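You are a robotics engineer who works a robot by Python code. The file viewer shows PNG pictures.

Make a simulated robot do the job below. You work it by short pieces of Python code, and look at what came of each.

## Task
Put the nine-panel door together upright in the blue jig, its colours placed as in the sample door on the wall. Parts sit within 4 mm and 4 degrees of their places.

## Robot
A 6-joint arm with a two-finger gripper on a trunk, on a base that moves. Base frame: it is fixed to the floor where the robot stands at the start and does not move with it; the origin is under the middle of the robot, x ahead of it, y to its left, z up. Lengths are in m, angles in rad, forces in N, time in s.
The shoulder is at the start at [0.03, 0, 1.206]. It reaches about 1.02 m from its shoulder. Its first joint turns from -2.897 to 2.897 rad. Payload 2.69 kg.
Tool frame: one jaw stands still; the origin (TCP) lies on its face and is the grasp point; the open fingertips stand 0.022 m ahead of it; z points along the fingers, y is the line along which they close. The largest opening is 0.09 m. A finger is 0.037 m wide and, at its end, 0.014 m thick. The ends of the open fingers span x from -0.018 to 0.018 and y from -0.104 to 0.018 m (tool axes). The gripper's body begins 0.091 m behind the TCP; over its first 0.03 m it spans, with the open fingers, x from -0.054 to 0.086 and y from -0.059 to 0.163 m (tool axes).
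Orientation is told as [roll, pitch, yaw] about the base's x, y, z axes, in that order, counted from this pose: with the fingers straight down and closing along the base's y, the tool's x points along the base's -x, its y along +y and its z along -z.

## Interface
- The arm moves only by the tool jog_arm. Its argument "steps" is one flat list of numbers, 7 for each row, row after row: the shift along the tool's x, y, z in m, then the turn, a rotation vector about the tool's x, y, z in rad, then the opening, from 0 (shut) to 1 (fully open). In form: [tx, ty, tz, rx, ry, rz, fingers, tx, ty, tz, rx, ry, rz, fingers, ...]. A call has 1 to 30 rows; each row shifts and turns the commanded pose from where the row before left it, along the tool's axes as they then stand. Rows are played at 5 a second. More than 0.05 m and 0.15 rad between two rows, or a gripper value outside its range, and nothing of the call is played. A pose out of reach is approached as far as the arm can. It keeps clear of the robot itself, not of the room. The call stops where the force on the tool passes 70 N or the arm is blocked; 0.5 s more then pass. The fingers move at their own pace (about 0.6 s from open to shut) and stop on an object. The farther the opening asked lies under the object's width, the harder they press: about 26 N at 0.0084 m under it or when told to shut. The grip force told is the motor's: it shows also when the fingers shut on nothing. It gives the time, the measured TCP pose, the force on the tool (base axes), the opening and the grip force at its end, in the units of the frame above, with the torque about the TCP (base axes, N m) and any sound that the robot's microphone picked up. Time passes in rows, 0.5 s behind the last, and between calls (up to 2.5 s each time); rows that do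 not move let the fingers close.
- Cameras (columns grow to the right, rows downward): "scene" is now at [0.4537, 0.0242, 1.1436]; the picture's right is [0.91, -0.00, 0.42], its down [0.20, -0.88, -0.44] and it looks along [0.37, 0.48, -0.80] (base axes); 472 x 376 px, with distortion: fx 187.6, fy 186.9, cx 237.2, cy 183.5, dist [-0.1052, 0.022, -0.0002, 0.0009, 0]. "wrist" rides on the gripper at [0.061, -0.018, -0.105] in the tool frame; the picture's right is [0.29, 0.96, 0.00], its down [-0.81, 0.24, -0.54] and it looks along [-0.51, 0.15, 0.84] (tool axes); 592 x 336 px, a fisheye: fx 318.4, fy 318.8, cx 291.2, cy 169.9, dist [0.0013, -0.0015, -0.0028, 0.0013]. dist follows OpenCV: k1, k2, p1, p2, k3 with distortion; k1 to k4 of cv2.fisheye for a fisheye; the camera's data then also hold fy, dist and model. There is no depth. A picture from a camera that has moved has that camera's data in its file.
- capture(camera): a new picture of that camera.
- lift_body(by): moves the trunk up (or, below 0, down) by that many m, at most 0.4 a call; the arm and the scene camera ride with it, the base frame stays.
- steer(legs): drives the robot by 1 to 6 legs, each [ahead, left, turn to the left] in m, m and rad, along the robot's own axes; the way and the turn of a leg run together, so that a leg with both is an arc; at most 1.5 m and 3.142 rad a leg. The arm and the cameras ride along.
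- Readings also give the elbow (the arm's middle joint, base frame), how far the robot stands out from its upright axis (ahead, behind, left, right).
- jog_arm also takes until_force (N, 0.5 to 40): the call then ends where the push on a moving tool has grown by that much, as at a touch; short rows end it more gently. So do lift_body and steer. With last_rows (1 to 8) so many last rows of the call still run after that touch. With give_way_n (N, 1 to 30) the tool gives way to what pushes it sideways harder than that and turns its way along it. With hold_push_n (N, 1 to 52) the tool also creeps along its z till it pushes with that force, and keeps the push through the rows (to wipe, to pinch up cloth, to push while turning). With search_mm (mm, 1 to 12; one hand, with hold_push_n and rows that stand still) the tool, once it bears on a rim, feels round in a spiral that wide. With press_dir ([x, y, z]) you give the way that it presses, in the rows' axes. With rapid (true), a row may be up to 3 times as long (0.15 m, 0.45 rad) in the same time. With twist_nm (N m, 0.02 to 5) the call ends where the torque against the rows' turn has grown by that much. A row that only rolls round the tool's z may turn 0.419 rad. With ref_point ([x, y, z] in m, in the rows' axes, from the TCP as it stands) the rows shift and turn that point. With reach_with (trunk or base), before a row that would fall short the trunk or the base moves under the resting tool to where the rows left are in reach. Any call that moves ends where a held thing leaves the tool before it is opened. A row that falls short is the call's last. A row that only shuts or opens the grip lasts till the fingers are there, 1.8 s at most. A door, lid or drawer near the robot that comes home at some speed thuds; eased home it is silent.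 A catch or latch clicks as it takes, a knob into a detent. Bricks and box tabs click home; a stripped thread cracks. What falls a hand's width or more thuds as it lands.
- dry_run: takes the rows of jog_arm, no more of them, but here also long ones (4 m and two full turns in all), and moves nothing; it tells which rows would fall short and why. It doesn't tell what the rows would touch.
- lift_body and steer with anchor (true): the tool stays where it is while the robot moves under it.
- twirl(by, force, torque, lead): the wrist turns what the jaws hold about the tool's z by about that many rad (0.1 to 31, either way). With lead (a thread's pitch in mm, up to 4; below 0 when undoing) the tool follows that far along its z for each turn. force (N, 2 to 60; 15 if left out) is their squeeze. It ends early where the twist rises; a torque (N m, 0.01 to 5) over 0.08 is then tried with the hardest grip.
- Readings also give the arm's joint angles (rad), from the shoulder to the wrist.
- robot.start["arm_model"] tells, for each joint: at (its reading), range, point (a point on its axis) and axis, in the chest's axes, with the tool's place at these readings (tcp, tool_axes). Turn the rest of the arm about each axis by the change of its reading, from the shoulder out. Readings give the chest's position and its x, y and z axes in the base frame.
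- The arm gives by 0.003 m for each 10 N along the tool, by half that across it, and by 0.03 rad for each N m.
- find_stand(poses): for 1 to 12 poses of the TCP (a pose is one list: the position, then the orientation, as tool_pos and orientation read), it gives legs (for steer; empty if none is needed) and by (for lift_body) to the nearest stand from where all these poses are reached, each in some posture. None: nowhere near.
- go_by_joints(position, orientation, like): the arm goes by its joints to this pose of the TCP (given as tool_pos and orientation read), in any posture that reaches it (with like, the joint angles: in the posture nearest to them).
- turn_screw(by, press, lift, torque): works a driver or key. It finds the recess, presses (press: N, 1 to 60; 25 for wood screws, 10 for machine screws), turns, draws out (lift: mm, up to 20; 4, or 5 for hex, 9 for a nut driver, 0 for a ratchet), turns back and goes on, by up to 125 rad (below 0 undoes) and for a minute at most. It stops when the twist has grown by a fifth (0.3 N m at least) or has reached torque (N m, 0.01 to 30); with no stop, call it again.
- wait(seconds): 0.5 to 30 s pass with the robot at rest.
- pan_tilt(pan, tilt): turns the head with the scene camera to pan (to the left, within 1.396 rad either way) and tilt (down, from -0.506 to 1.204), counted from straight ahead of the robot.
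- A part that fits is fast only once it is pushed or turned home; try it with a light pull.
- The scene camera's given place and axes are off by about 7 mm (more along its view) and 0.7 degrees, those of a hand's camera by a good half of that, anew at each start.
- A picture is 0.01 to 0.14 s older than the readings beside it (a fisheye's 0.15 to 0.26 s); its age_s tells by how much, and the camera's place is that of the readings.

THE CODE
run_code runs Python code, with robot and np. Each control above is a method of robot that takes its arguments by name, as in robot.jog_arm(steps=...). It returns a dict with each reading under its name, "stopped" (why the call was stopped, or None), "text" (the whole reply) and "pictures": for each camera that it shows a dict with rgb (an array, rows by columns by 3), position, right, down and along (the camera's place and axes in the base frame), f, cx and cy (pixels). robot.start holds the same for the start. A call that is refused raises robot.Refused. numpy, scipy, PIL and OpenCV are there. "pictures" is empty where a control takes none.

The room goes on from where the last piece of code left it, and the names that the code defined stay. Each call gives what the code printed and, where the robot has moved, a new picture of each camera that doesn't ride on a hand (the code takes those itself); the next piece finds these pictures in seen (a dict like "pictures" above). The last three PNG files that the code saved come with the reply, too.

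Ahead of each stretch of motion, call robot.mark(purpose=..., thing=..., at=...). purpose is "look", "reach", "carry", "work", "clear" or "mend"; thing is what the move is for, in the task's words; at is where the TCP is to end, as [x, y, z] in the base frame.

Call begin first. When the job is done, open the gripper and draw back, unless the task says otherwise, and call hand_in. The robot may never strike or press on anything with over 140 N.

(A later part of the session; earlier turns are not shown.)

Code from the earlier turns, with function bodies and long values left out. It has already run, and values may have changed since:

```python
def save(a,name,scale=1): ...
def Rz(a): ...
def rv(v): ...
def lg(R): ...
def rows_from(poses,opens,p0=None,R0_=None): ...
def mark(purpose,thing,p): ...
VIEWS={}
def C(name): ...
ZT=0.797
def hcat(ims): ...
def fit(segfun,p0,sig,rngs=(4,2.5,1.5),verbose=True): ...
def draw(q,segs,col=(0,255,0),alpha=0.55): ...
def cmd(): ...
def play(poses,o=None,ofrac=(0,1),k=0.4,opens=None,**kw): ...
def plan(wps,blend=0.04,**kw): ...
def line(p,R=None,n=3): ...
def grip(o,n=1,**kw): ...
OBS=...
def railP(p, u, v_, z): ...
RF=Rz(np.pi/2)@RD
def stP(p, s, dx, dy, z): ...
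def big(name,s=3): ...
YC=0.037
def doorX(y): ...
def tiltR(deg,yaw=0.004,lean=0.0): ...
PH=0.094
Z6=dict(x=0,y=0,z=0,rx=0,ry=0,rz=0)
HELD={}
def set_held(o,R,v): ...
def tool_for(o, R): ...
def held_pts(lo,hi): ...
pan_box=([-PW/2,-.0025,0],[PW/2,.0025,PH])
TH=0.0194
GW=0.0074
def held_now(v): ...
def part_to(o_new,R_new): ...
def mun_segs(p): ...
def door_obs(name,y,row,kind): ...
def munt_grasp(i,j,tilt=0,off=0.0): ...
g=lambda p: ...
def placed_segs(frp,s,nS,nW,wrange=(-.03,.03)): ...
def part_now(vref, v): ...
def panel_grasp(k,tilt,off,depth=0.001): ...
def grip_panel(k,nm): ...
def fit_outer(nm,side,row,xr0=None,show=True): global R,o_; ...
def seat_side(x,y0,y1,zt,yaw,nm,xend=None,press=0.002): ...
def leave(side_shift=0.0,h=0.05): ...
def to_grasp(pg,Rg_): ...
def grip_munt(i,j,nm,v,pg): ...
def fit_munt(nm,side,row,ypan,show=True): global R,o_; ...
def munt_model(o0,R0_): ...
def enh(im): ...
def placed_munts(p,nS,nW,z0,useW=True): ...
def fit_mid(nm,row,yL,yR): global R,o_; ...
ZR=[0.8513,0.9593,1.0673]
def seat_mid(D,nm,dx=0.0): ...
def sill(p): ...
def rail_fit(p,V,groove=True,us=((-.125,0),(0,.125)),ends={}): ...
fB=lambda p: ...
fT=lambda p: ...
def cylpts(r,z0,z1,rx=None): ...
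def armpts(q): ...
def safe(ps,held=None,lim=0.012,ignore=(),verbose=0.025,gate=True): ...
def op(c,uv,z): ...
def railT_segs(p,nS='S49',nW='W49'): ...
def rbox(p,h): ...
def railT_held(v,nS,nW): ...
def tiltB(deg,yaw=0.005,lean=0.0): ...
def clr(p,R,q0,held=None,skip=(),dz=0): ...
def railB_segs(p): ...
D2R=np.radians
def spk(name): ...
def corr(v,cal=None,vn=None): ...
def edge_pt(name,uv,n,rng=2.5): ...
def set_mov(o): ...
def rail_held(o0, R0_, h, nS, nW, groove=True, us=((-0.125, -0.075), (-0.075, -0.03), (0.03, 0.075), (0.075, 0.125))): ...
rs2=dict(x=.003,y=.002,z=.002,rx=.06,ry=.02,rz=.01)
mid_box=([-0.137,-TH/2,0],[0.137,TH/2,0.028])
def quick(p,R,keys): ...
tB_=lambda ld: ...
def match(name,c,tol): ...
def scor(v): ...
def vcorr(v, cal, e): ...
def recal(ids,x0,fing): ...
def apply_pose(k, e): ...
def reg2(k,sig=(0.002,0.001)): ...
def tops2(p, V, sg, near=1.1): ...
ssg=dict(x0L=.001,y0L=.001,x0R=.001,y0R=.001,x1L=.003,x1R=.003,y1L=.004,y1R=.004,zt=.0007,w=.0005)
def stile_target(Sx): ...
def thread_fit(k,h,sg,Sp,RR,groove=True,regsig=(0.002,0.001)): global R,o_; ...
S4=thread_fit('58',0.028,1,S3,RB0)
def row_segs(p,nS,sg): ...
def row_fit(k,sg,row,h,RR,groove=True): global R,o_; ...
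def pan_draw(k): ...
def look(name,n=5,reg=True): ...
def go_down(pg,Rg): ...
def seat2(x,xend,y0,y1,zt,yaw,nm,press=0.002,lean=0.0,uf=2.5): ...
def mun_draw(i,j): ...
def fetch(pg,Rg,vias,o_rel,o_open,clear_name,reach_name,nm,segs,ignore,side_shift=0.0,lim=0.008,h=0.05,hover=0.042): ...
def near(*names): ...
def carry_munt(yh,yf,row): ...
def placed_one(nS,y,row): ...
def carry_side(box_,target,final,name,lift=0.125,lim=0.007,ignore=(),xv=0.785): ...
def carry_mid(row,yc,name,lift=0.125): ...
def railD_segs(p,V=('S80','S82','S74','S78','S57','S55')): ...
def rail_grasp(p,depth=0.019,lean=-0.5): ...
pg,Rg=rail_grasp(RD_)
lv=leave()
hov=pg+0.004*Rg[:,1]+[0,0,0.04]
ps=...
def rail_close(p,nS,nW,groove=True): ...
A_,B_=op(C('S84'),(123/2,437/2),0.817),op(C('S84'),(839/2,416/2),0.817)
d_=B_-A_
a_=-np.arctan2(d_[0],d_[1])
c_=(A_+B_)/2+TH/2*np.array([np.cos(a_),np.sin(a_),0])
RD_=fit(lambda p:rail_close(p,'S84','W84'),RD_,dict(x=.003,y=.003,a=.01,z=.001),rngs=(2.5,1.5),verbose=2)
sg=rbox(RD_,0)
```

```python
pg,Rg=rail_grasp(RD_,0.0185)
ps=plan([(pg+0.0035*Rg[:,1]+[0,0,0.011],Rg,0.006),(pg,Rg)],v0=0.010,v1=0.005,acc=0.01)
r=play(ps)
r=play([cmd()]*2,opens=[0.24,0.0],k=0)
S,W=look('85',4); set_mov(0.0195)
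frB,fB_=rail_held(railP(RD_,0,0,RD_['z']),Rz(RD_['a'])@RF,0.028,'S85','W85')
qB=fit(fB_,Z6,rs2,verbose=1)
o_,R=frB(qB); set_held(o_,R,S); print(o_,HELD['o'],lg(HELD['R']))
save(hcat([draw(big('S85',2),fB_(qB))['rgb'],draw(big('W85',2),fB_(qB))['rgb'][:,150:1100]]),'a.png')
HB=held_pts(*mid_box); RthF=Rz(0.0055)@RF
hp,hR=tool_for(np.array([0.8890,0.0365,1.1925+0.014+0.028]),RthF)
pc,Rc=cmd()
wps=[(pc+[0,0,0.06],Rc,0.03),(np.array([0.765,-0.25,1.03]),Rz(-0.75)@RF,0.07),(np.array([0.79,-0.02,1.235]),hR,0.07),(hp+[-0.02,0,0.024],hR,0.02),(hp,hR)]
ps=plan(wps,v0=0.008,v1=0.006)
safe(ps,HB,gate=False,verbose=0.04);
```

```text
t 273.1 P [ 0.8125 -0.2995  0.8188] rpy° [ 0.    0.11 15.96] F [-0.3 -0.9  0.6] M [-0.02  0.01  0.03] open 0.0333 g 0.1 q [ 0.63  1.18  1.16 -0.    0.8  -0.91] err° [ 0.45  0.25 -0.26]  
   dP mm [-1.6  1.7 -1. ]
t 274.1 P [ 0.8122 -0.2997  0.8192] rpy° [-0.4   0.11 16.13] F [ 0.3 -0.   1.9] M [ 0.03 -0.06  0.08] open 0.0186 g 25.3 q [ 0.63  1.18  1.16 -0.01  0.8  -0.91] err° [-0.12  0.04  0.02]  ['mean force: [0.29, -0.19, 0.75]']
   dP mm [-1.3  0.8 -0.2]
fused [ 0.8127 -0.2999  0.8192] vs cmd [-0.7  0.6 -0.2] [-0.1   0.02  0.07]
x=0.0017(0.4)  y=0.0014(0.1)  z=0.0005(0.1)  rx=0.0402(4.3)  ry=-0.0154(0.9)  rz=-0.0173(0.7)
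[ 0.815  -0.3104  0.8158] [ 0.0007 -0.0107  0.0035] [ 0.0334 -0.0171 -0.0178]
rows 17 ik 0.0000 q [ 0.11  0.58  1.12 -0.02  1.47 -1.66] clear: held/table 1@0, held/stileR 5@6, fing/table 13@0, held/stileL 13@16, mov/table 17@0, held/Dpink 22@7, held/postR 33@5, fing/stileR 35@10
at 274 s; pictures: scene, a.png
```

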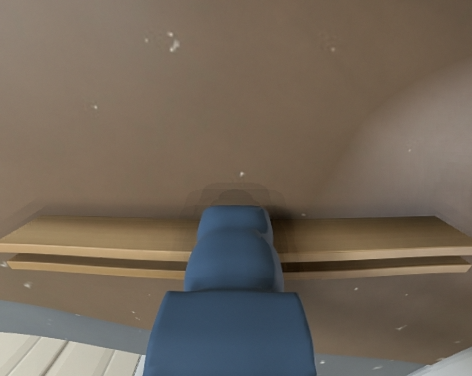

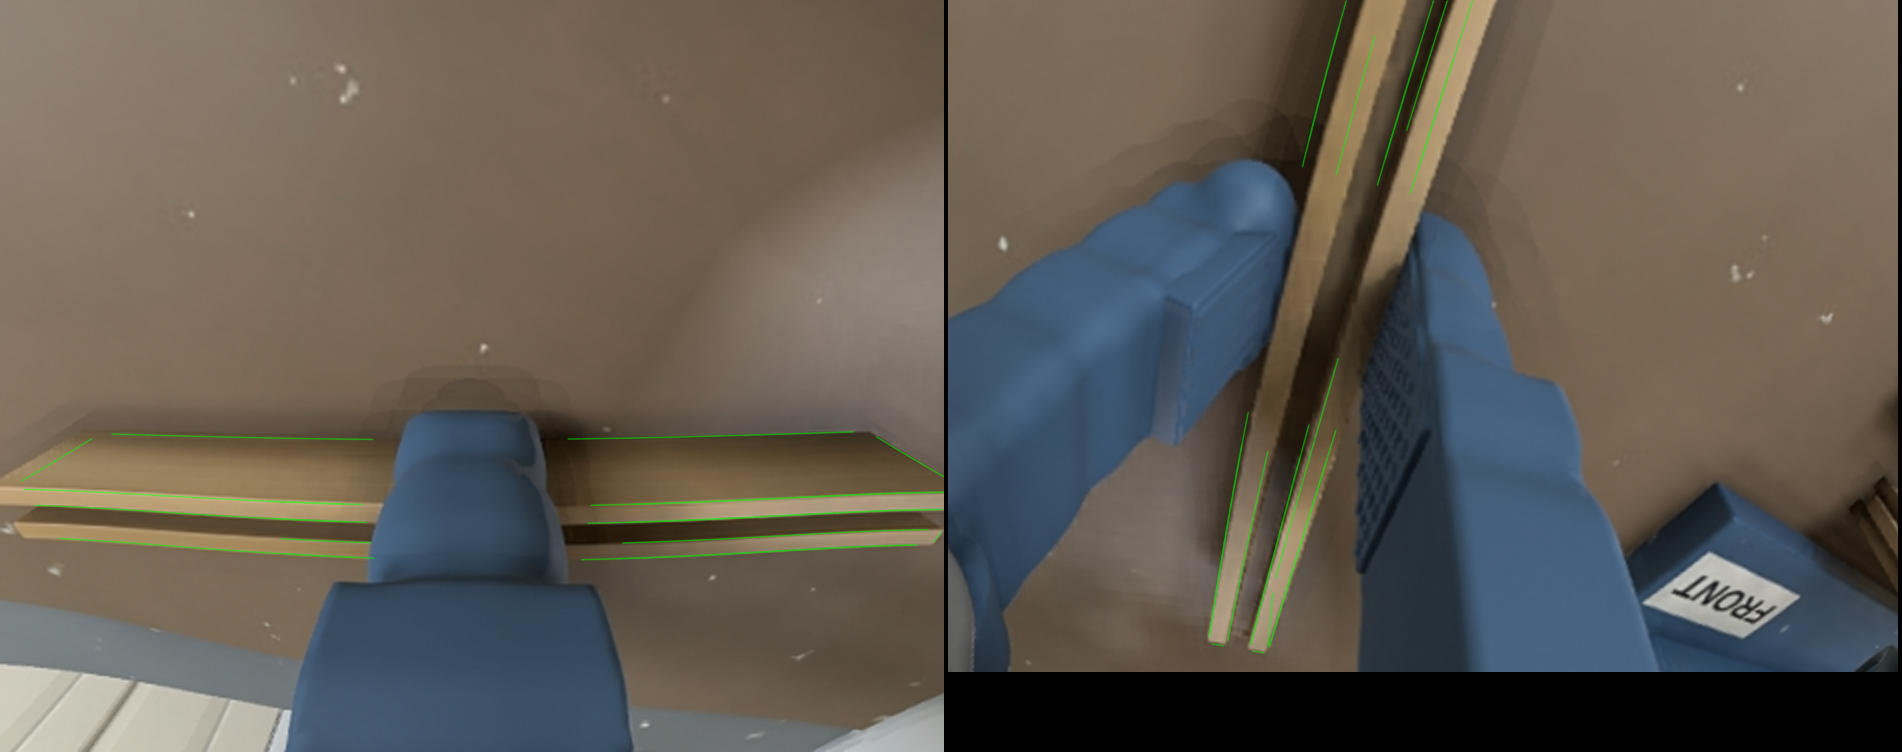

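```python
HELD['o']=np.array([0.001,-0.009,0.002]); HELD['R']=rv([0.02,0,0])
frB,fB_=rail_held(*held_now(S),0.028,'S85','W85')
qB=fit(fB_,Z6,rs2,verbose=2)
o_,R=frB(qB); set_held(o_,R,S); print(o_,HELD['o'],lg(HELD['R']))
save(hcat([draw(big('S85',2),fB_(qB))['rgb'][300:600],draw(big('W85',2),fB_(qB))['rgb'][:,350:750]]),'a.png')
HB=held_pts(*mid_box)
hp,hR=tool_for(np.array([0.8890,0.0365,1.1925+0.014+0.028]),RthF)
wps=[(pc+[0,0,0.06],Rc,0.03),(np.array([0.745,-0.275,1.02]),Rz(-0.6)@RF,0.07),(np.array([0.785,-0.03,1.24]),hR,0.07),(hp+[-0.02,0,0.024],hR,0.02),(hp,hR)]
ps=plan(wps,v0=0.008,v1=0.006)
safe(ps,HB,gate=False,verbose=0.045);
```

```text
x=-0.0009(0.3)  y=0.0002(0.0)  z=-0.0001(0.0)  rx=0.0044(3.1)  ry=-0.0011(0.7)  rz=0.0014(0.5)
0S85:-0.0/7 | 1S85:0.0/7 | 2S85:-0.1/8 | 3S85:-0.0/8 | 4S85:-0.1/7 | 5S85:0.5/8 | 6S85:-0.2/8 | 7S85:-0.2/6 | 8S85:0.2/3 | 9S85:0.5/8 | 10S85:-0.3/8 | 11S85:-0.0/7 | 12S85:0.1/6 | 13S85:0.3/7 | 14S85:-0.3/8 | 15S85:-0.1/7 | 16S85:0.5/3 | 17S85:-0.0/3 | 18W85:0.4/9 | 19W85:-0.2/9 | 20W85:-0.2/9 | 21W85:0.1/9 | 22W85:0.4/7 | 23W85:-0.4/7 | 24W85:0.4/7 | 25W85:-0.6/7 | 26W85:0.7/1 | 27W85:0.8/1
[ 0.8151 -0.3084  0.8174] [ 0.0001 -0.0088  0.0019] [ 0.0244 -0.0011  0.0014]
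rows 18 ik 0.0000 q [ 0.11  0.59  1.12 -0.01  1.46 -1.69] clear: held/table 5@0, fing/table 13@0, held/stileR 13@17, held/stileL 13@17, mov/table 18@0, held/postR 38@5
at 274 s; pictures: a.png
```

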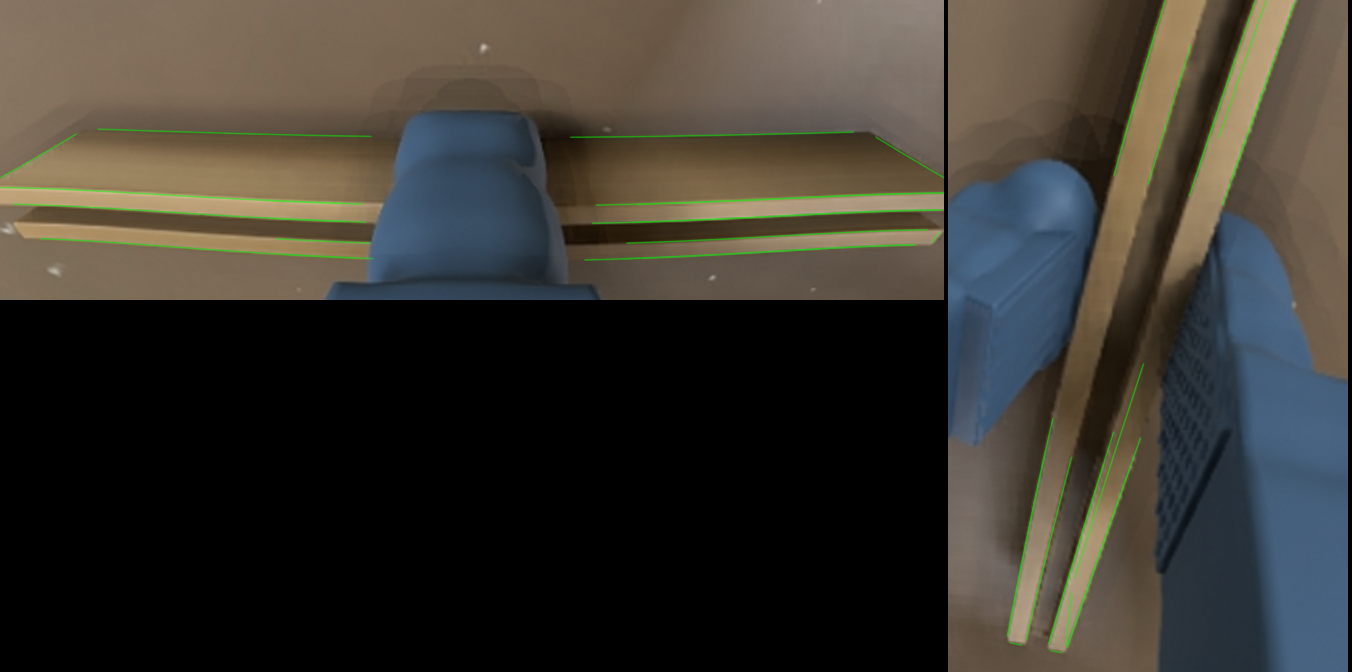

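```python
mark('carry','mid rail',tool_for(np.array([doorX(YC),YC,ZR[2]]),RthF)[0])
r=play(ps)
S,W=look('86',6)
S5=thread_fit('86',0.028,-1,dict(S4,x1L=0.888,x1R=0.8897),RF)
```

```text
t 278.9 P [0.879  0.036  1.2355] rpy° [ 1.38  0.23 90.16] F [-0.1 -0.2 -0.7] M [0.02 0.02 0.03] open 0.0186 g 25.8 q [ 0.12  0.57  1.14 -0.01  1.45 -1.69] err° [-0.17 -0.02 -0.24]  
   dP mm [-1.2 -0.6 -1.1]
fused [0.8789 0.036  1.2357] vs cmd [-0.9 -0.3 -0.5] [-0.04  0.01 -0.12]
reg 86 [31, 7] [ 0.9 -0.8  0.3] [-0.2  0.4 -0.5]
x=0.0004(0.3)  y=-0.0002(0.0)  z=-0.0003(0.0)  rx=-0.0114(3.1)  ry=-0.0007(0.7)  rz=-0.0001(0.5)
x0L=0.8873(0.6)  y0L=0.1688(0.9)  x1L=0.8878(0.4)  y1L=0.1700(0.9)  x0R=0.8894(0.6)  y0R=-0.0935(0.9)  x1R=0.8901(0.4)  y1R=-0.0963(0.9)  zt=1.1927(0.6)  w=0.0451(0.3)
rail [0.8877 0.0359 1.2333] rot° [-0.02  0.61  0.13]
left end  dX -0.7  gapY 4.1  dz 12.6
right end dX -2.4  gapY 2.2  dz 12.7
at 279 s; pictures: scene, a.png
```

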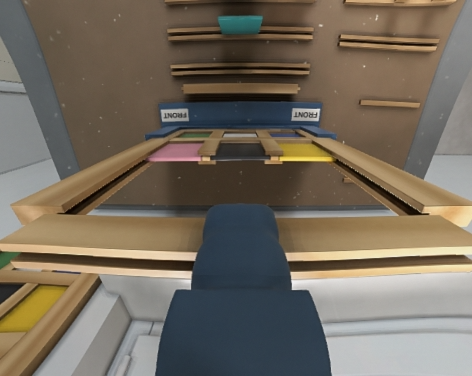

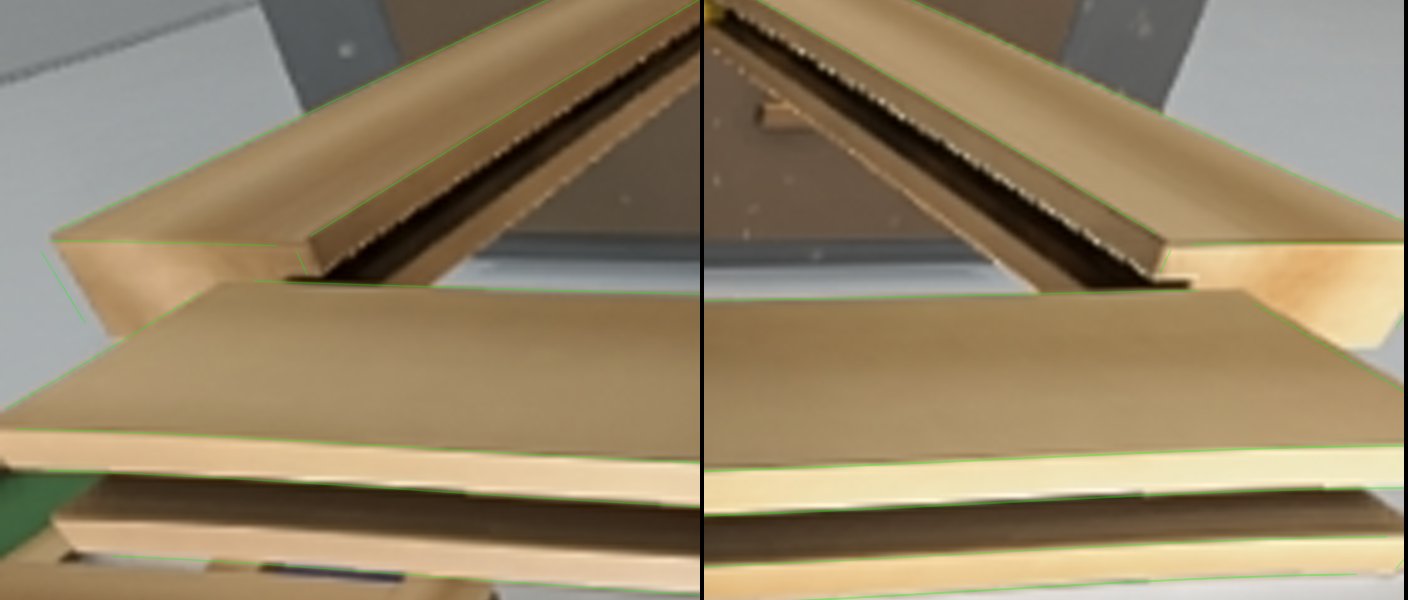

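```python
def tops2(p,V,sg,near=1.12):
    o=[]; zt=p['zt']; t=sg*TH/2
    for s in (1,-1):
        P=lambda *a:stP(p,s,*a)
        for a,b in ((1.05,near),(near,1.16),(1.16,zt-.003)):
            o+=[(P(t,0,a),P(t,0,b),V),(P(t,p['w'],a),P(t,p['w'],b),V)]
        o+=[(P(t,.003,zt),P(t,p['w']-.003,zt),V),(P(t-sg*.002,p['w'],zt),P(0,p['w'],zt),V),(P(0,p['w'],zt),P(-t+sg*.003,p['w'],zt),V),(P(t-sg*.001,0,zt),P(sg*(GW/2+.001),0,zt),V)]
    return o
for y1R,x1R,zt in ((-0.0942,0.8888,1.1927),(-0.095,0.8893,1.191)):
    Sx=fit(lambda p:tops2(p,['S86'],-1),dict(S5,y1R=y1R,x1R=x1R,y1L=0.1688,x1L=0.8872,zt=zt),dict(ssg,zt=0.002),rngs=(3,2,1.5),verbose=2)
im=draw(big('S86',5),tops2(Sx,[],-1),alpha=0.35)['rgb']; save(hcat([im[800:1250,0:700],im[800:1250,1660:]]),'a.png')
```

```text
x0L=0.8868(0.7)  y0L=0.1689(0.9)  x1L=0.8880(0.6)  y1L=0.1704(1.4)  x0R=0.8889(0.7)  y0R=-0.0938(0.9)  x1R=0.8897(0.7)  y1R=-0.0949(1.4)  zt=1.1923(1.0)  w=0.0449(0.4)
0S86:0.1/3 | 1S86:-0.1/4 | 2S86:-0.0/3 | 3S86:-0.2/3 | 4S86:-0.1/3 | 5S86:-0.1/3 | 6S86:0.2/3 | 9S86:0.6/1 | 10S86:0.1/3 | 11S86:-0.1/4 | 12S86:0.1/3 | 13S86:-0.0/3 | 14S86:0.3/3 | 15S86:-0.0/3 | 16S86:-0.5/4 | 17S86:-0.3/1 | 18S86:-0.3/1 | 19S86:-0.5/1
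x0L=0.8868(0.7)  y0L=0.1689(0.9)  x1L=0.8883(0.6)  y1L=0.1711(1.4)  x0R=0.8889(0.7)  y0R=-0.0938(0.9)  x1R=0.8900(0.7)  y1R=-0.0957(1.4)  zt=1.1917(1.0)  w=0.0451(0.4)
0S86:0.1/3 | 1S86:-0.1/4 | 2S86:-0.0/3 | 3S86:-0.2/3 | 4S86:-0.1/3 | 5S86:-0.1/3 | 6S86:0.3/3 | 9S86:0.6/1 | 10S86:0.0/3 | 11S86:-0.1/4 | 12S86:0.1/3 | 13S86:-0.0/3 | 14S86:0.2/3 | 15S86:0.0/3 | 16S86:-0.5/4 | 17S86:-0.2/1 | 18S86:-0.3/1 | 19S86:-0.6/1
at 279 s; pictures: a.png
```

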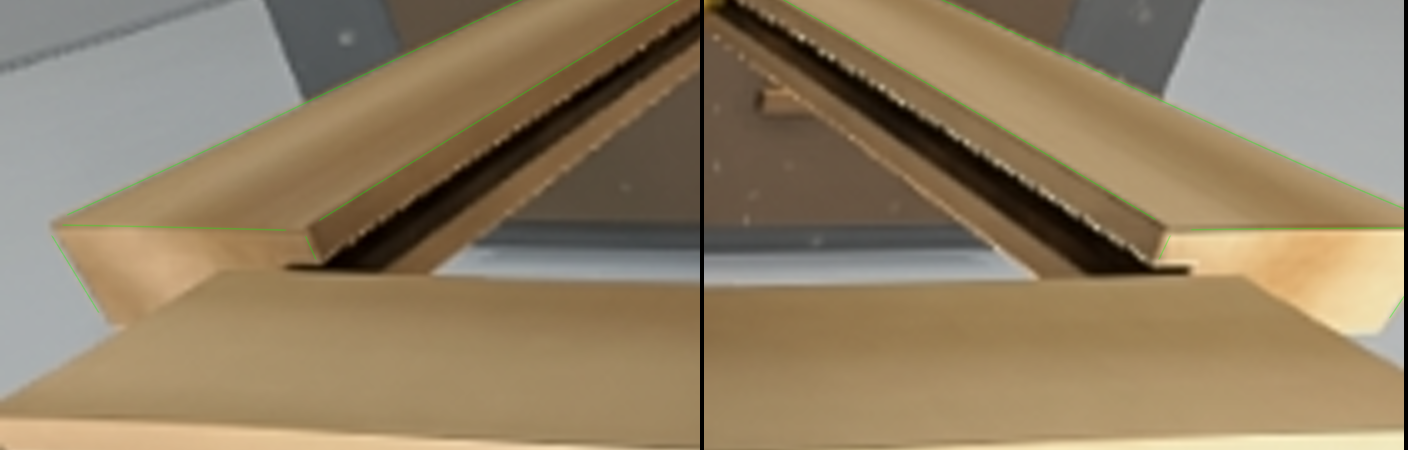

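```python
S5=dict(Sx,x1L=0.8877,x1R=0.8894,y1L=0.1697,y1R=-0.0943,zt=1.1927)
xc,yc,yaw=stile_target(S5)
p1,R1=part_to([xc,yc,S5['zt']+0.005+0.028],Rz(yaw)@RF)
r=play(line(p1,R1,n=3))
S,W=look('87',6)
S6=thread_fit('87',0.028,-1,S5,RF)
```

```text
t 279.8 P [0.8804 0.0386 1.2271] rpy° [ 1.03  0.11 90.79] F [ 0.4 -0.6 -0.3] M [-0.03  0.01  0.  ] open 0.0186 g 25.4 q [ 0.11  0.57  1.17 -0.    1.42 -1.7 ] err° [-0.    0.25  0.25]  
   dP mm [-0.2  0.5 -1.3]
fused [0.8804 0.0381 1.227 ] vs cmd [-0.2 -0.2 -0.9] [-0.05  0.12  0.09]
reg 87 [29, 6] [ 1.2 -1.2 -0.4] [-0.4  0.2  0.1]
x=0.0002(0.3)  y=-0.0000(0.0)  z=0.0000(0.0)  rx=-0.0033(3.1)  ry=0.0013(0.7)  rz=0.0007(0.6)
x0L=0.8866(0.7)  y0L=0.1689(0.9)  x1L=0.8878(0.4)  y1L=0.1696(0.9)  x0R=0.8891(0.7)  y0R=-0.0938(0.9)  x1R=0.8898(0.4)  y1R=-0.0962(1.0)  zt=1.1927(0.6)  w=0.0450(0.3)
rail [0.8889 0.0377 1.2253] rot° [-0.07  0.37  0.6 ]
left end  dX -0.4  gapY 1.9  dz 4.4
right end dX 0.3  gapY 3.9  dz 4.7
at 280 s; pictures: scene, a.png
```

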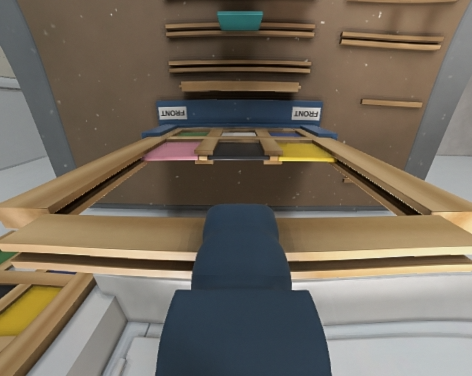

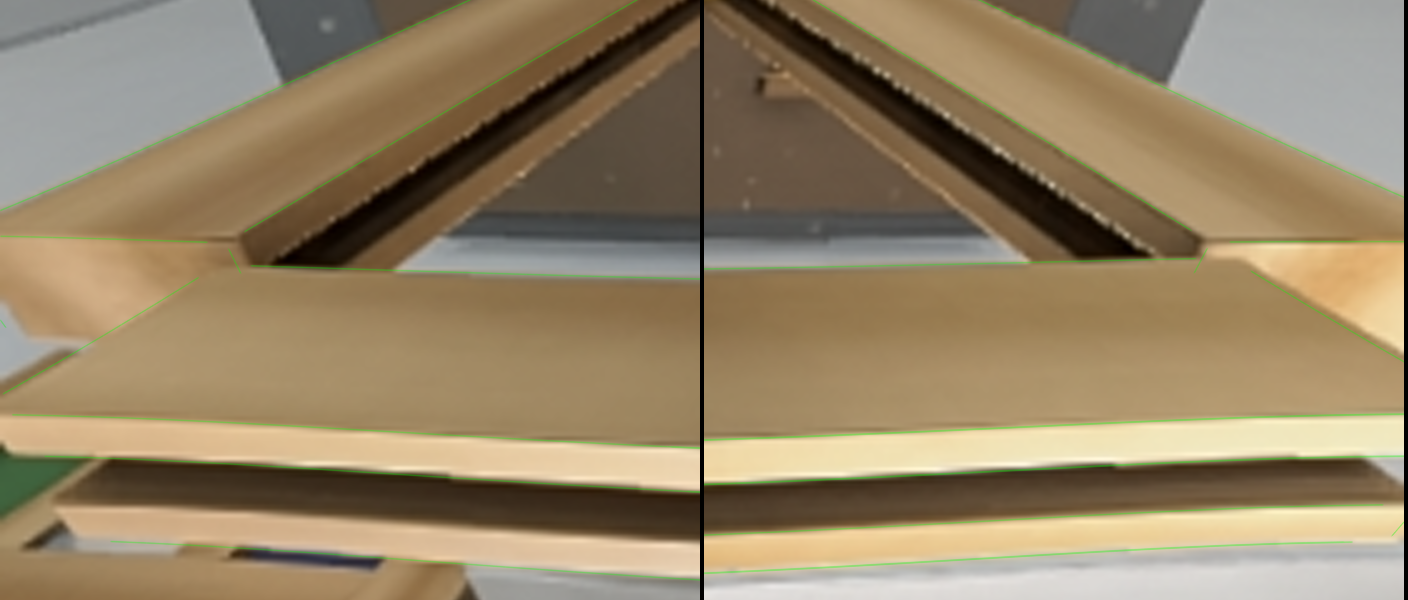

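```python
pc,Rc=cmd()
r=play(line(pc+[0.0001,0,-0.022],Rz(-0.002)@rv([0,-0.003,0])@Rc,n=5),until_force=2.5)
S,W=look('88',4)
save(big('S88',3)['rgb'][450:950],'a.png')
```

```text
t 281.2 P [0.8799 0.0375 1.206 ] rpy° [ 0.69  0.11 90.62] F [-0.9 -0.4 -0.8] M [ 0.   -0.04 -0.04] open 0.0186 g 25.9 q [ 0.11  0.57  1.22 -0.    1.35 -1.7 ] err° [ 0.   -0.02  0.09]  
   dP mm [-0.8 -0.9  0.1]
fused [0.88   0.0373 1.2051] vs cmd [-0.4 -0.7 -0.8] [-0.01  0.    0.1 ]
at 281 s; pictures: scene, a.png
```

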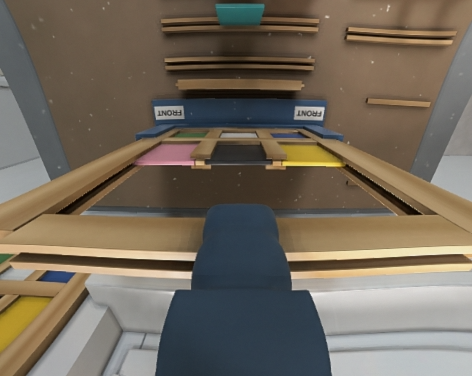

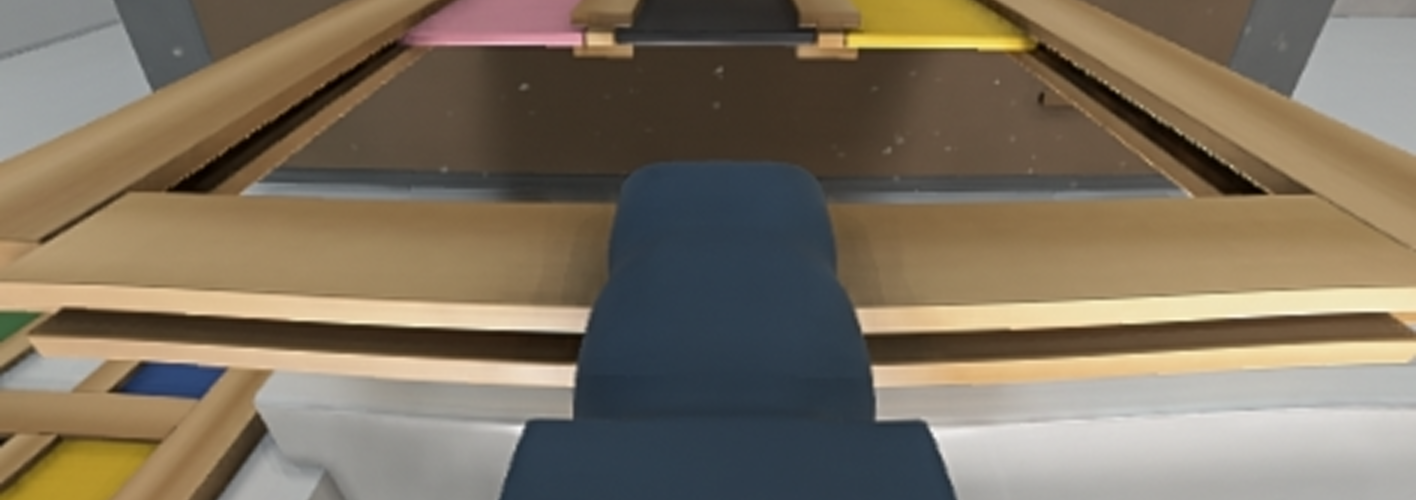

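```python
o_,R=part_now(VIEWS['S87'],VIEWS['S88']); print(o_)
p1,R1=part_to([0.8886,0.0370,ZR[1]+0.087+0.018+0.028],Rz(0.007)@RF)
ps=plan([(p1,R1)],vmax=0.017,v0=0.008,v1=0.006,acc=0.006)
safe(ps,lim=0.009,verbose=0.03)
r=play(ps)
S,W=look('89',6)
D=row_fit('89',-1,1,0.028,RF)
```

```text
[0.8886 0.0369 1.2035]
rows 8 ik 0.0000 q [ 0.12  0.66  1.38 -0.    1.11 -1.69] clear: fing/Dblack 27@7
t 283.4 P [0.879  0.0382 1.0942] rpy° [ 0.63  0.11 90.39] F [-0.5  0.3 -0.1] M [-0.01  0.03 -0.04] open 0.0186 g 25.7 q [ 0.11  0.65  1.4  -0.    1.1  -1.69] err° [-0.03  0.01 -0.05]  
   dP mm [-1.4  0.1 -0.9]
fused [0.8798 0.0387 1.0944] vs cmd [-0.   0.5 -0.4] [-0.03  0.07  0.07]
reg 89 [13, 7] [0.9 0.3 0.2] [ 0.4  0.3 -0.7]
x=-0.0000(0.0)  y=0.0001(0.0)  z=0.0000(0.0)  rx=-0.0211(3.4)  ry=0.0033(0.6)  rz=0.0006(0.5)
z=1.0467(0.0)  tt=0.0052(0.4)  aL=0.8892(0.2)  bL=0.8878(0.3)  aC=0.8894(0.3)  bC=0.8885(2.0)  aR=0.8884(0.3)  bR=0.8882(0.3)  mxL=0.8883(0.2)  myL=0.0855(0.2)  mxR=0.8889(0.2)  myR=-0.0108(0.3)
0S89:-0.0/2 | 1S89:0.1/2 | 2S89:-0.1/2 | 3S89:0.0/1 | 6S89:-0.1/2 | 7S89:0.1/2 | 8S89:-0.1/2 | 9S89:0.0/2 | 10S89:-0.1/1 | 11S89:0.0/1 | 12S89:-0.1/1 | 13S89:-0.3/2 | 14S89:-0.0/1 | 15S89:0.1/1 | 16S89:0.6/1
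rail [0.8891 0.0384 1.0919] rot° [-0.24  1.37  0.35] gap 17.2
part minus groove centre (mm): bL 0.1  aL 1.1  mxL 0.1  bC 0.3  aC 0.8  mxR 0.2  bR -0.6  aR -0.9
at 284 s; pictures: scene, a.png
```

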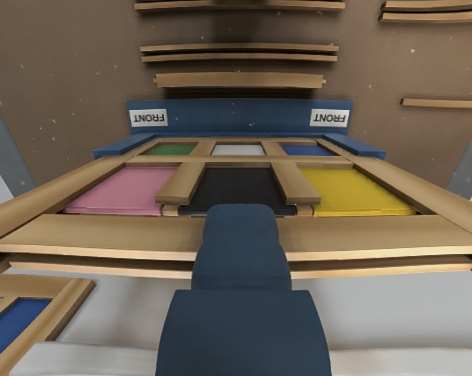

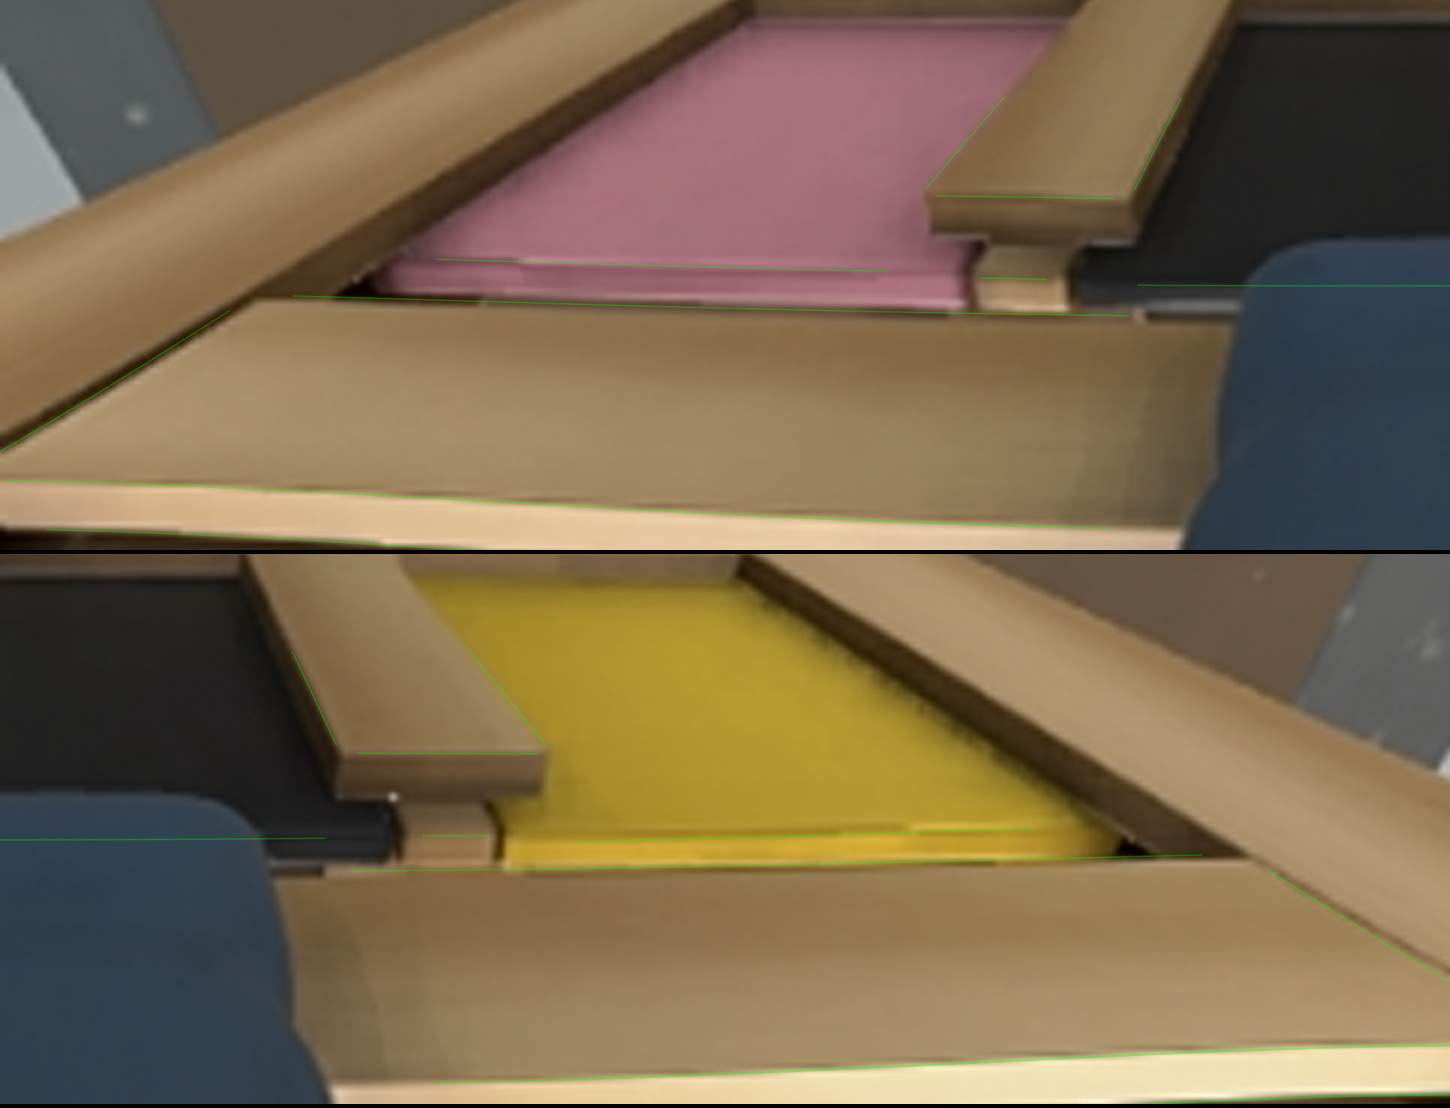

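```python
h89=reg2('89'); o_,R=held_now(h89); print(o_,np.degrees(lg(R@RF.T)))
Rt_=Rz(0.003)@RF; ztop=ZR[1]+0.087
pA,RA=part_to([0.8886,0.0374,ztop+0.005+0.028],Rt_); pE,RE=part_to([0.8886,0.0374,ZR[2]-0.004],Rt_)
ps=line(pA,RA,n=3)+[(pA+(pE-pA)*t,RE) for t in np.linspace(0,1,6)[1:]]
r=play(ps,until_force=6)
S,W=look('90',5)
print(part_now(VIEWS['S89'],S)[0])
save(big('S90',3)['rgb'][400:950],'a.png')
```

```text
reg 89 [13, 7] [0.9 0.3 0.2] [ 0.4  0.3 -0.7]
[0.8892 0.0384 1.092 ] [-0.0436  0.1577  0.3835]
t 286.0 P [0.8804 0.0375 1.071 ] rpy° [ 0.34 -0.06 90.16] F [-0.9  0.7  1.4] M [0.06 0.04 0.05] open 0.0186 g 26.0 q [ 0.12  0.67  1.42  0.    1.05 -1.69] err° [ 0.11 -0.12 -0.05] stopped in row 8: the force on the tool changed by as much as was asked; the commanded pose now lies on the row's line, as far along as the tool got ["stopped in row 8: the force on the tool changed by as much as was asked; the commanded pose now lies on the row's line, as far along as the tool got"]
   dP mm [1.2 0.3 4.2]
fused [0.8801 0.0373 1.0703] vs cmd [-0.3 -0.3 -0.7] [ 0.04  0.05 -0.01]
[0.8895 0.0369 1.068 ]
at 286 s; pictures: scene, a.png
```

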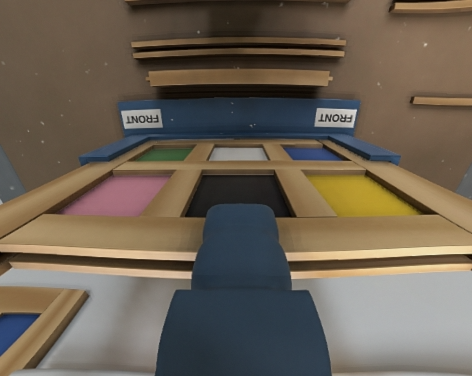

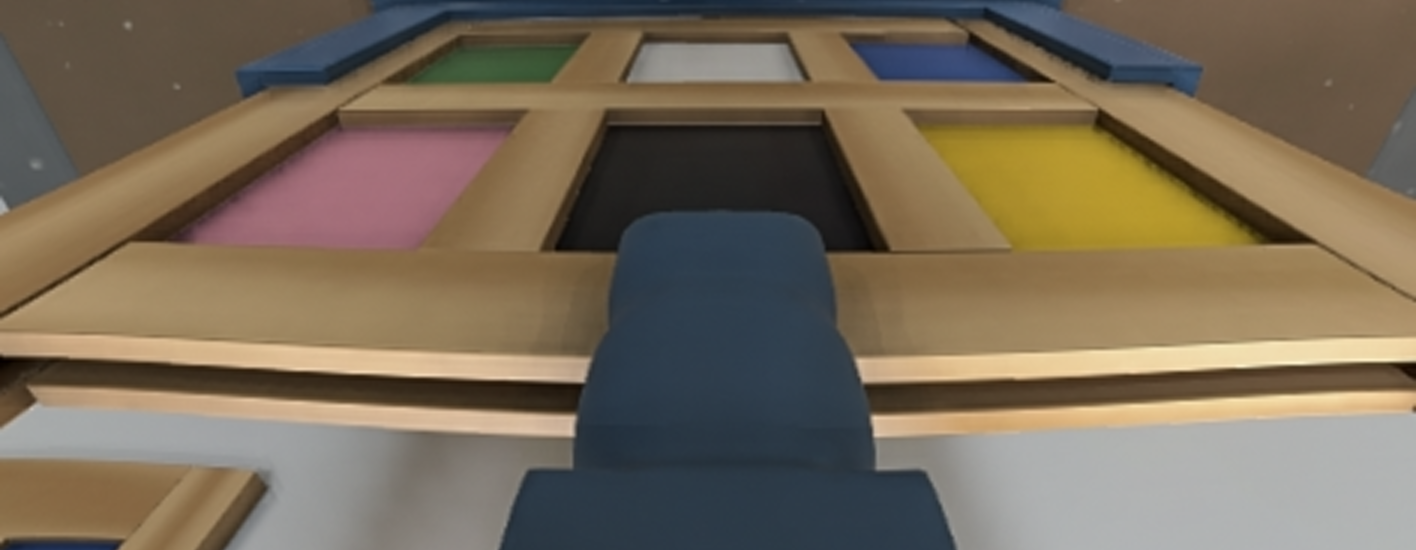

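```python
OBS['rail2']=([0.878,-0.094,1.04],[0.899,0.168,1.0685])
pg,Rg=panel_grasp('grey',0,-0.006)
S=fetch(pg,Rg,[(np.array([0.78,0.036,1.11]),tiltR(0),0.05),(np.array([0.60,0.031,0.99]),Rg,0.04)],0.34,0.18,'mid rail','grey panel','91',pan_draw('grey')+pan_draw('teal')+pan_draw('red'),near('rail2','Dblack'))
```

```text
rows 12 ik 0.0000 q [ 0.24  0.46  2.46  0.    0.22 -1.82] clear: fing/rail2 0@0, mov/rail2 9@0, fing/Dblack 9@0, fing/grey 16@11, fing/Dm1L 18@0, fing/Dm1R 20@0, mov/Dblack 21@0
t 286.5 P [0.8806 0.038  1.0705] rpy° [ 0.46 -0.17 90.16] F [ 0.   0.3 -0.7] M [-0.01  0.02  0.  ] open 0.0306 g 0.0 q [ 0.12  0.67  1.42  0.    1.05 -1.69] err° [0.11 0.11 0.  ]  ['mean force: [-0.27, -0.06, 0.92]']
   dP mm [ 0.2  0.5 -0.5]
t 289.4 P [0.5818 0.0299 0.9218] rpy° [ 0.06  0.4  90.16] F [ 0.3  0.2 -0.4] M [-0.01  0.01  0.  ] open 0.0169 g 0.1 q [ 0.24  0.46  2.47 -0.02  0.22 -1.78] err° [-0.4   0.06 -0.19]  
   dP mm [-0.8  0.6 -1.7]
fused [0.5821 0.0302 0.9221] vs cmd [-0.1  0.6 -0.7] [-0.17  0.12 -0.04]
at 289 s; pictures: scene, a.png
```

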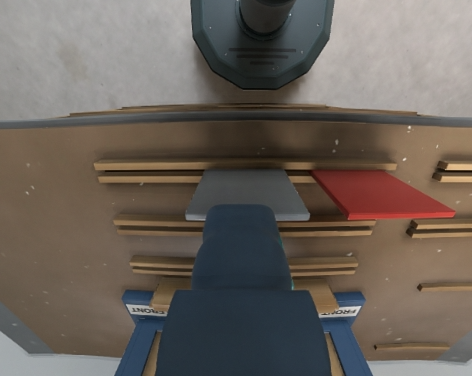

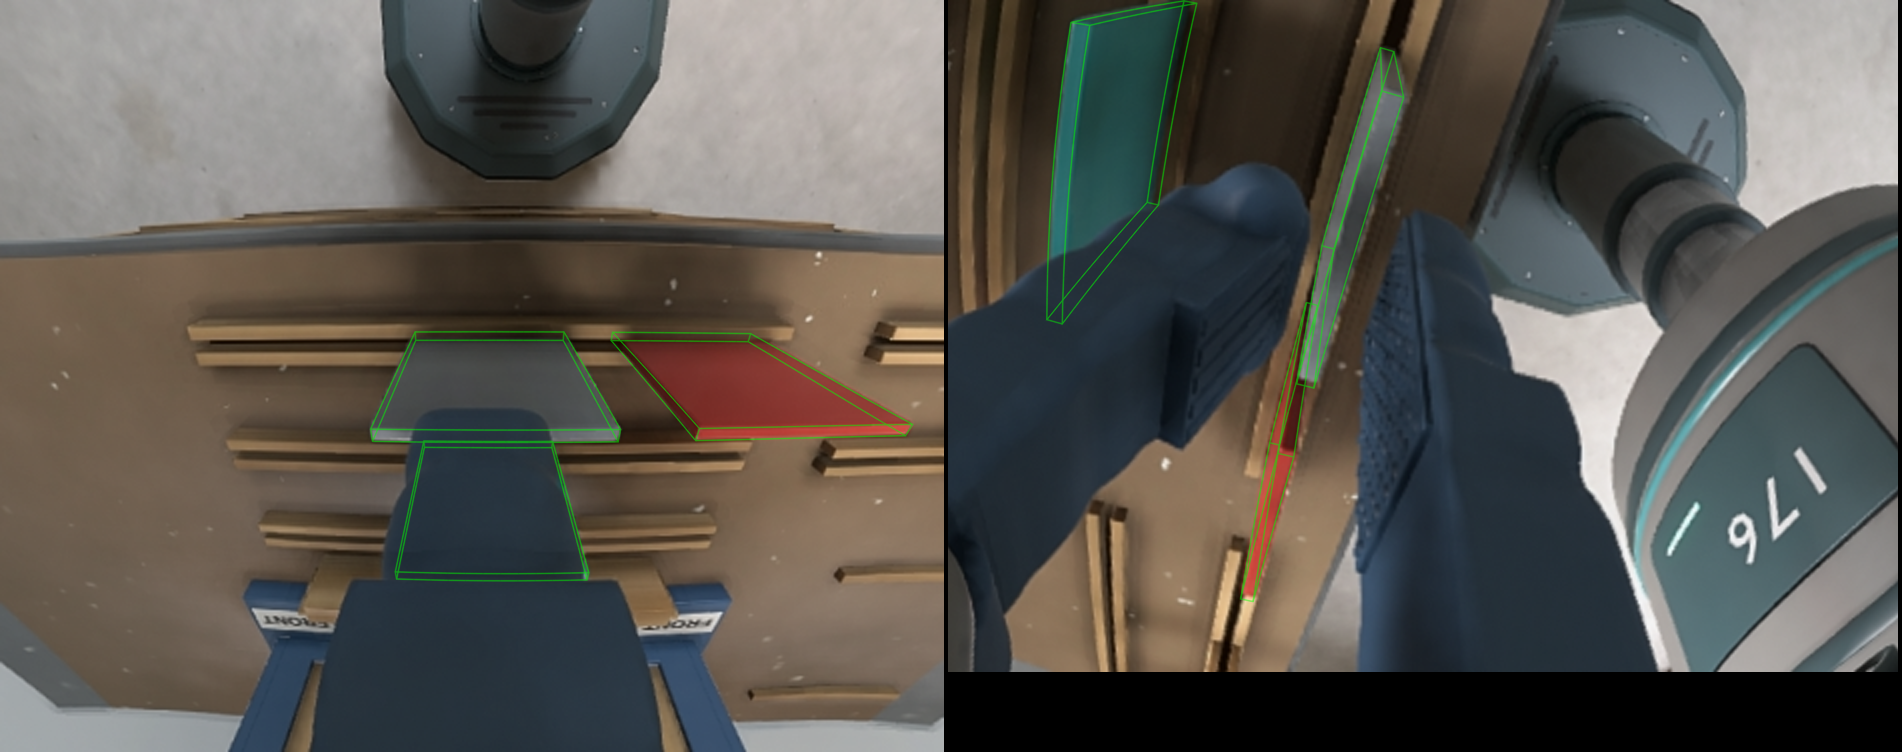

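```python
tst=[(pg,Rg),(pg+[0,0,0.06],Rg),(pg+[0,0,0.125],Rg)]
d=robot.dry_run(steps=rows_from(tst,[0.18]*3,*cmd()))['text']; print(d); assert 'every row' in d
r=go_down(pg,Rg)
grip_panel('grey','92'); set_mov(0.006)
r=carry_side(pan_box,[doorX(.119),0.119,ZR[2]+0.010+PH],[doorX(.133),0.133,ZR[2]-0.007+PH],'grey panel')
S,W=look('93',5)
D=fit_outer('93',1,2)
```

```text
every row is in reach
t 290.5 P [0.5854 0.0285 0.8809] rpy° [ 0.17 -0.29 90.22] F [-0.2 -0.3 -0.1] M [-0.   -0.03 -0.02] open 0.0169 g 0.0 q [ 0.24  0.58  2.44  0.03  0.12 -1.84] err° [ 0.29  0.17 -0.13]  
   dP mm [-1.  -0.8 -0.6]
t 291.4 P [0.5866 0.0295 0.8819] rpy° [ 0.29 -0.34 90.22] F [-0.5  0.5  0.1] M [-0.   -0.01 -0.01] open 0.006 g 25.6 q [ 0.24  0.58  2.44  0.03  0.12 -1.84] err° [ 0.23  0.22 -0.08]  ['mean force: [-0.24, 0.16, 0.18]']
   dP mm [0.6 0.5 0.6]
fused [0.5859 0.0296 0.8817] vs cmd [-0.1  0.5  0.4] [ 0.18  0.27 -0.04]
[-0.0058 -0.0019 -0.0008]
rows 13 ik 0.0000 q [-0.    0.61  1.25  0.01  1.3  -1.57] clear: held/table 4@0, held/stileL 8@12, held/rail2 10@12
t 294.5 P [0.8838 0.1152 1.1691] rpy° [ 1.2  -0.11 90.22] F [-1.  -0.5 -1.3] M [-0.   -0.03  0.02] open 0.006 g 24.8 q [-0.01  0.6   1.28  0.    1.29 -1.57] err° [-0.18  0.06  0.14]  
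   dP mm [-2.6  2.  -2.1]
fused [0.8846 0.1149 1.1698] vs cmd [-0.8  0.9 -0.5] [-0.11  0.06  0.05]
reg S93 16 [ 0.6  0.6 -0.3] [ 1.  -1.3  0.6]
x=0.0000(0.2)  y=-0.0004(0.1)  z=-0.0000(0.1)  rx=0.0001(1.3)  ry=-0.0013(2.9)  rz=-0.0030(1.5)
0W93:-0.1/3 | 1S93:0.1/1 | 2S93:-0.0/1 | 3S93:0.3/6 | 4S93:-0.3/7 | 5W93:-0.0/3 | 8S93:-0.3/8 | 9W93:-0.0/5
panel top [0.8869 0.1206 1.1706] bottom [0.8867 0.1205 1.0766] rot° [-0.1093  0.0844  0.4561]
xr=0.8888(0.1)  ar=0.0036(1.9)  zr=1.0674(0.4)  xs=0.8872(0.1)  ys=0.1683(0.1)  lx=-0.0007(2.4)  ly=0.0013(2.3)
0S93:0.2/4 | 1S93:0.1/5 | 2S93:-0.0/4 | 3S93:0.0/4 | 4S93:-0.2/4 | 5S93:-0.2/4 | 6W93:-0.0/7 | 7S93:0.1/4 | 8S93:-0.0/4 | 9W93:0.1/6 | 10S93:-0.3/8 | 11S93:0.4/8 | 12S93:-0.3/2 | 13S93:0.3/2 | 14S93:0.3/2 | 15S93:-0.5/2 | 16W93:0.3/2 | 17W93:-0.6/2 | 18W93:0.2/2 | 19W93:-0.1/2
at 294 s; pictures: scene, a.png
```

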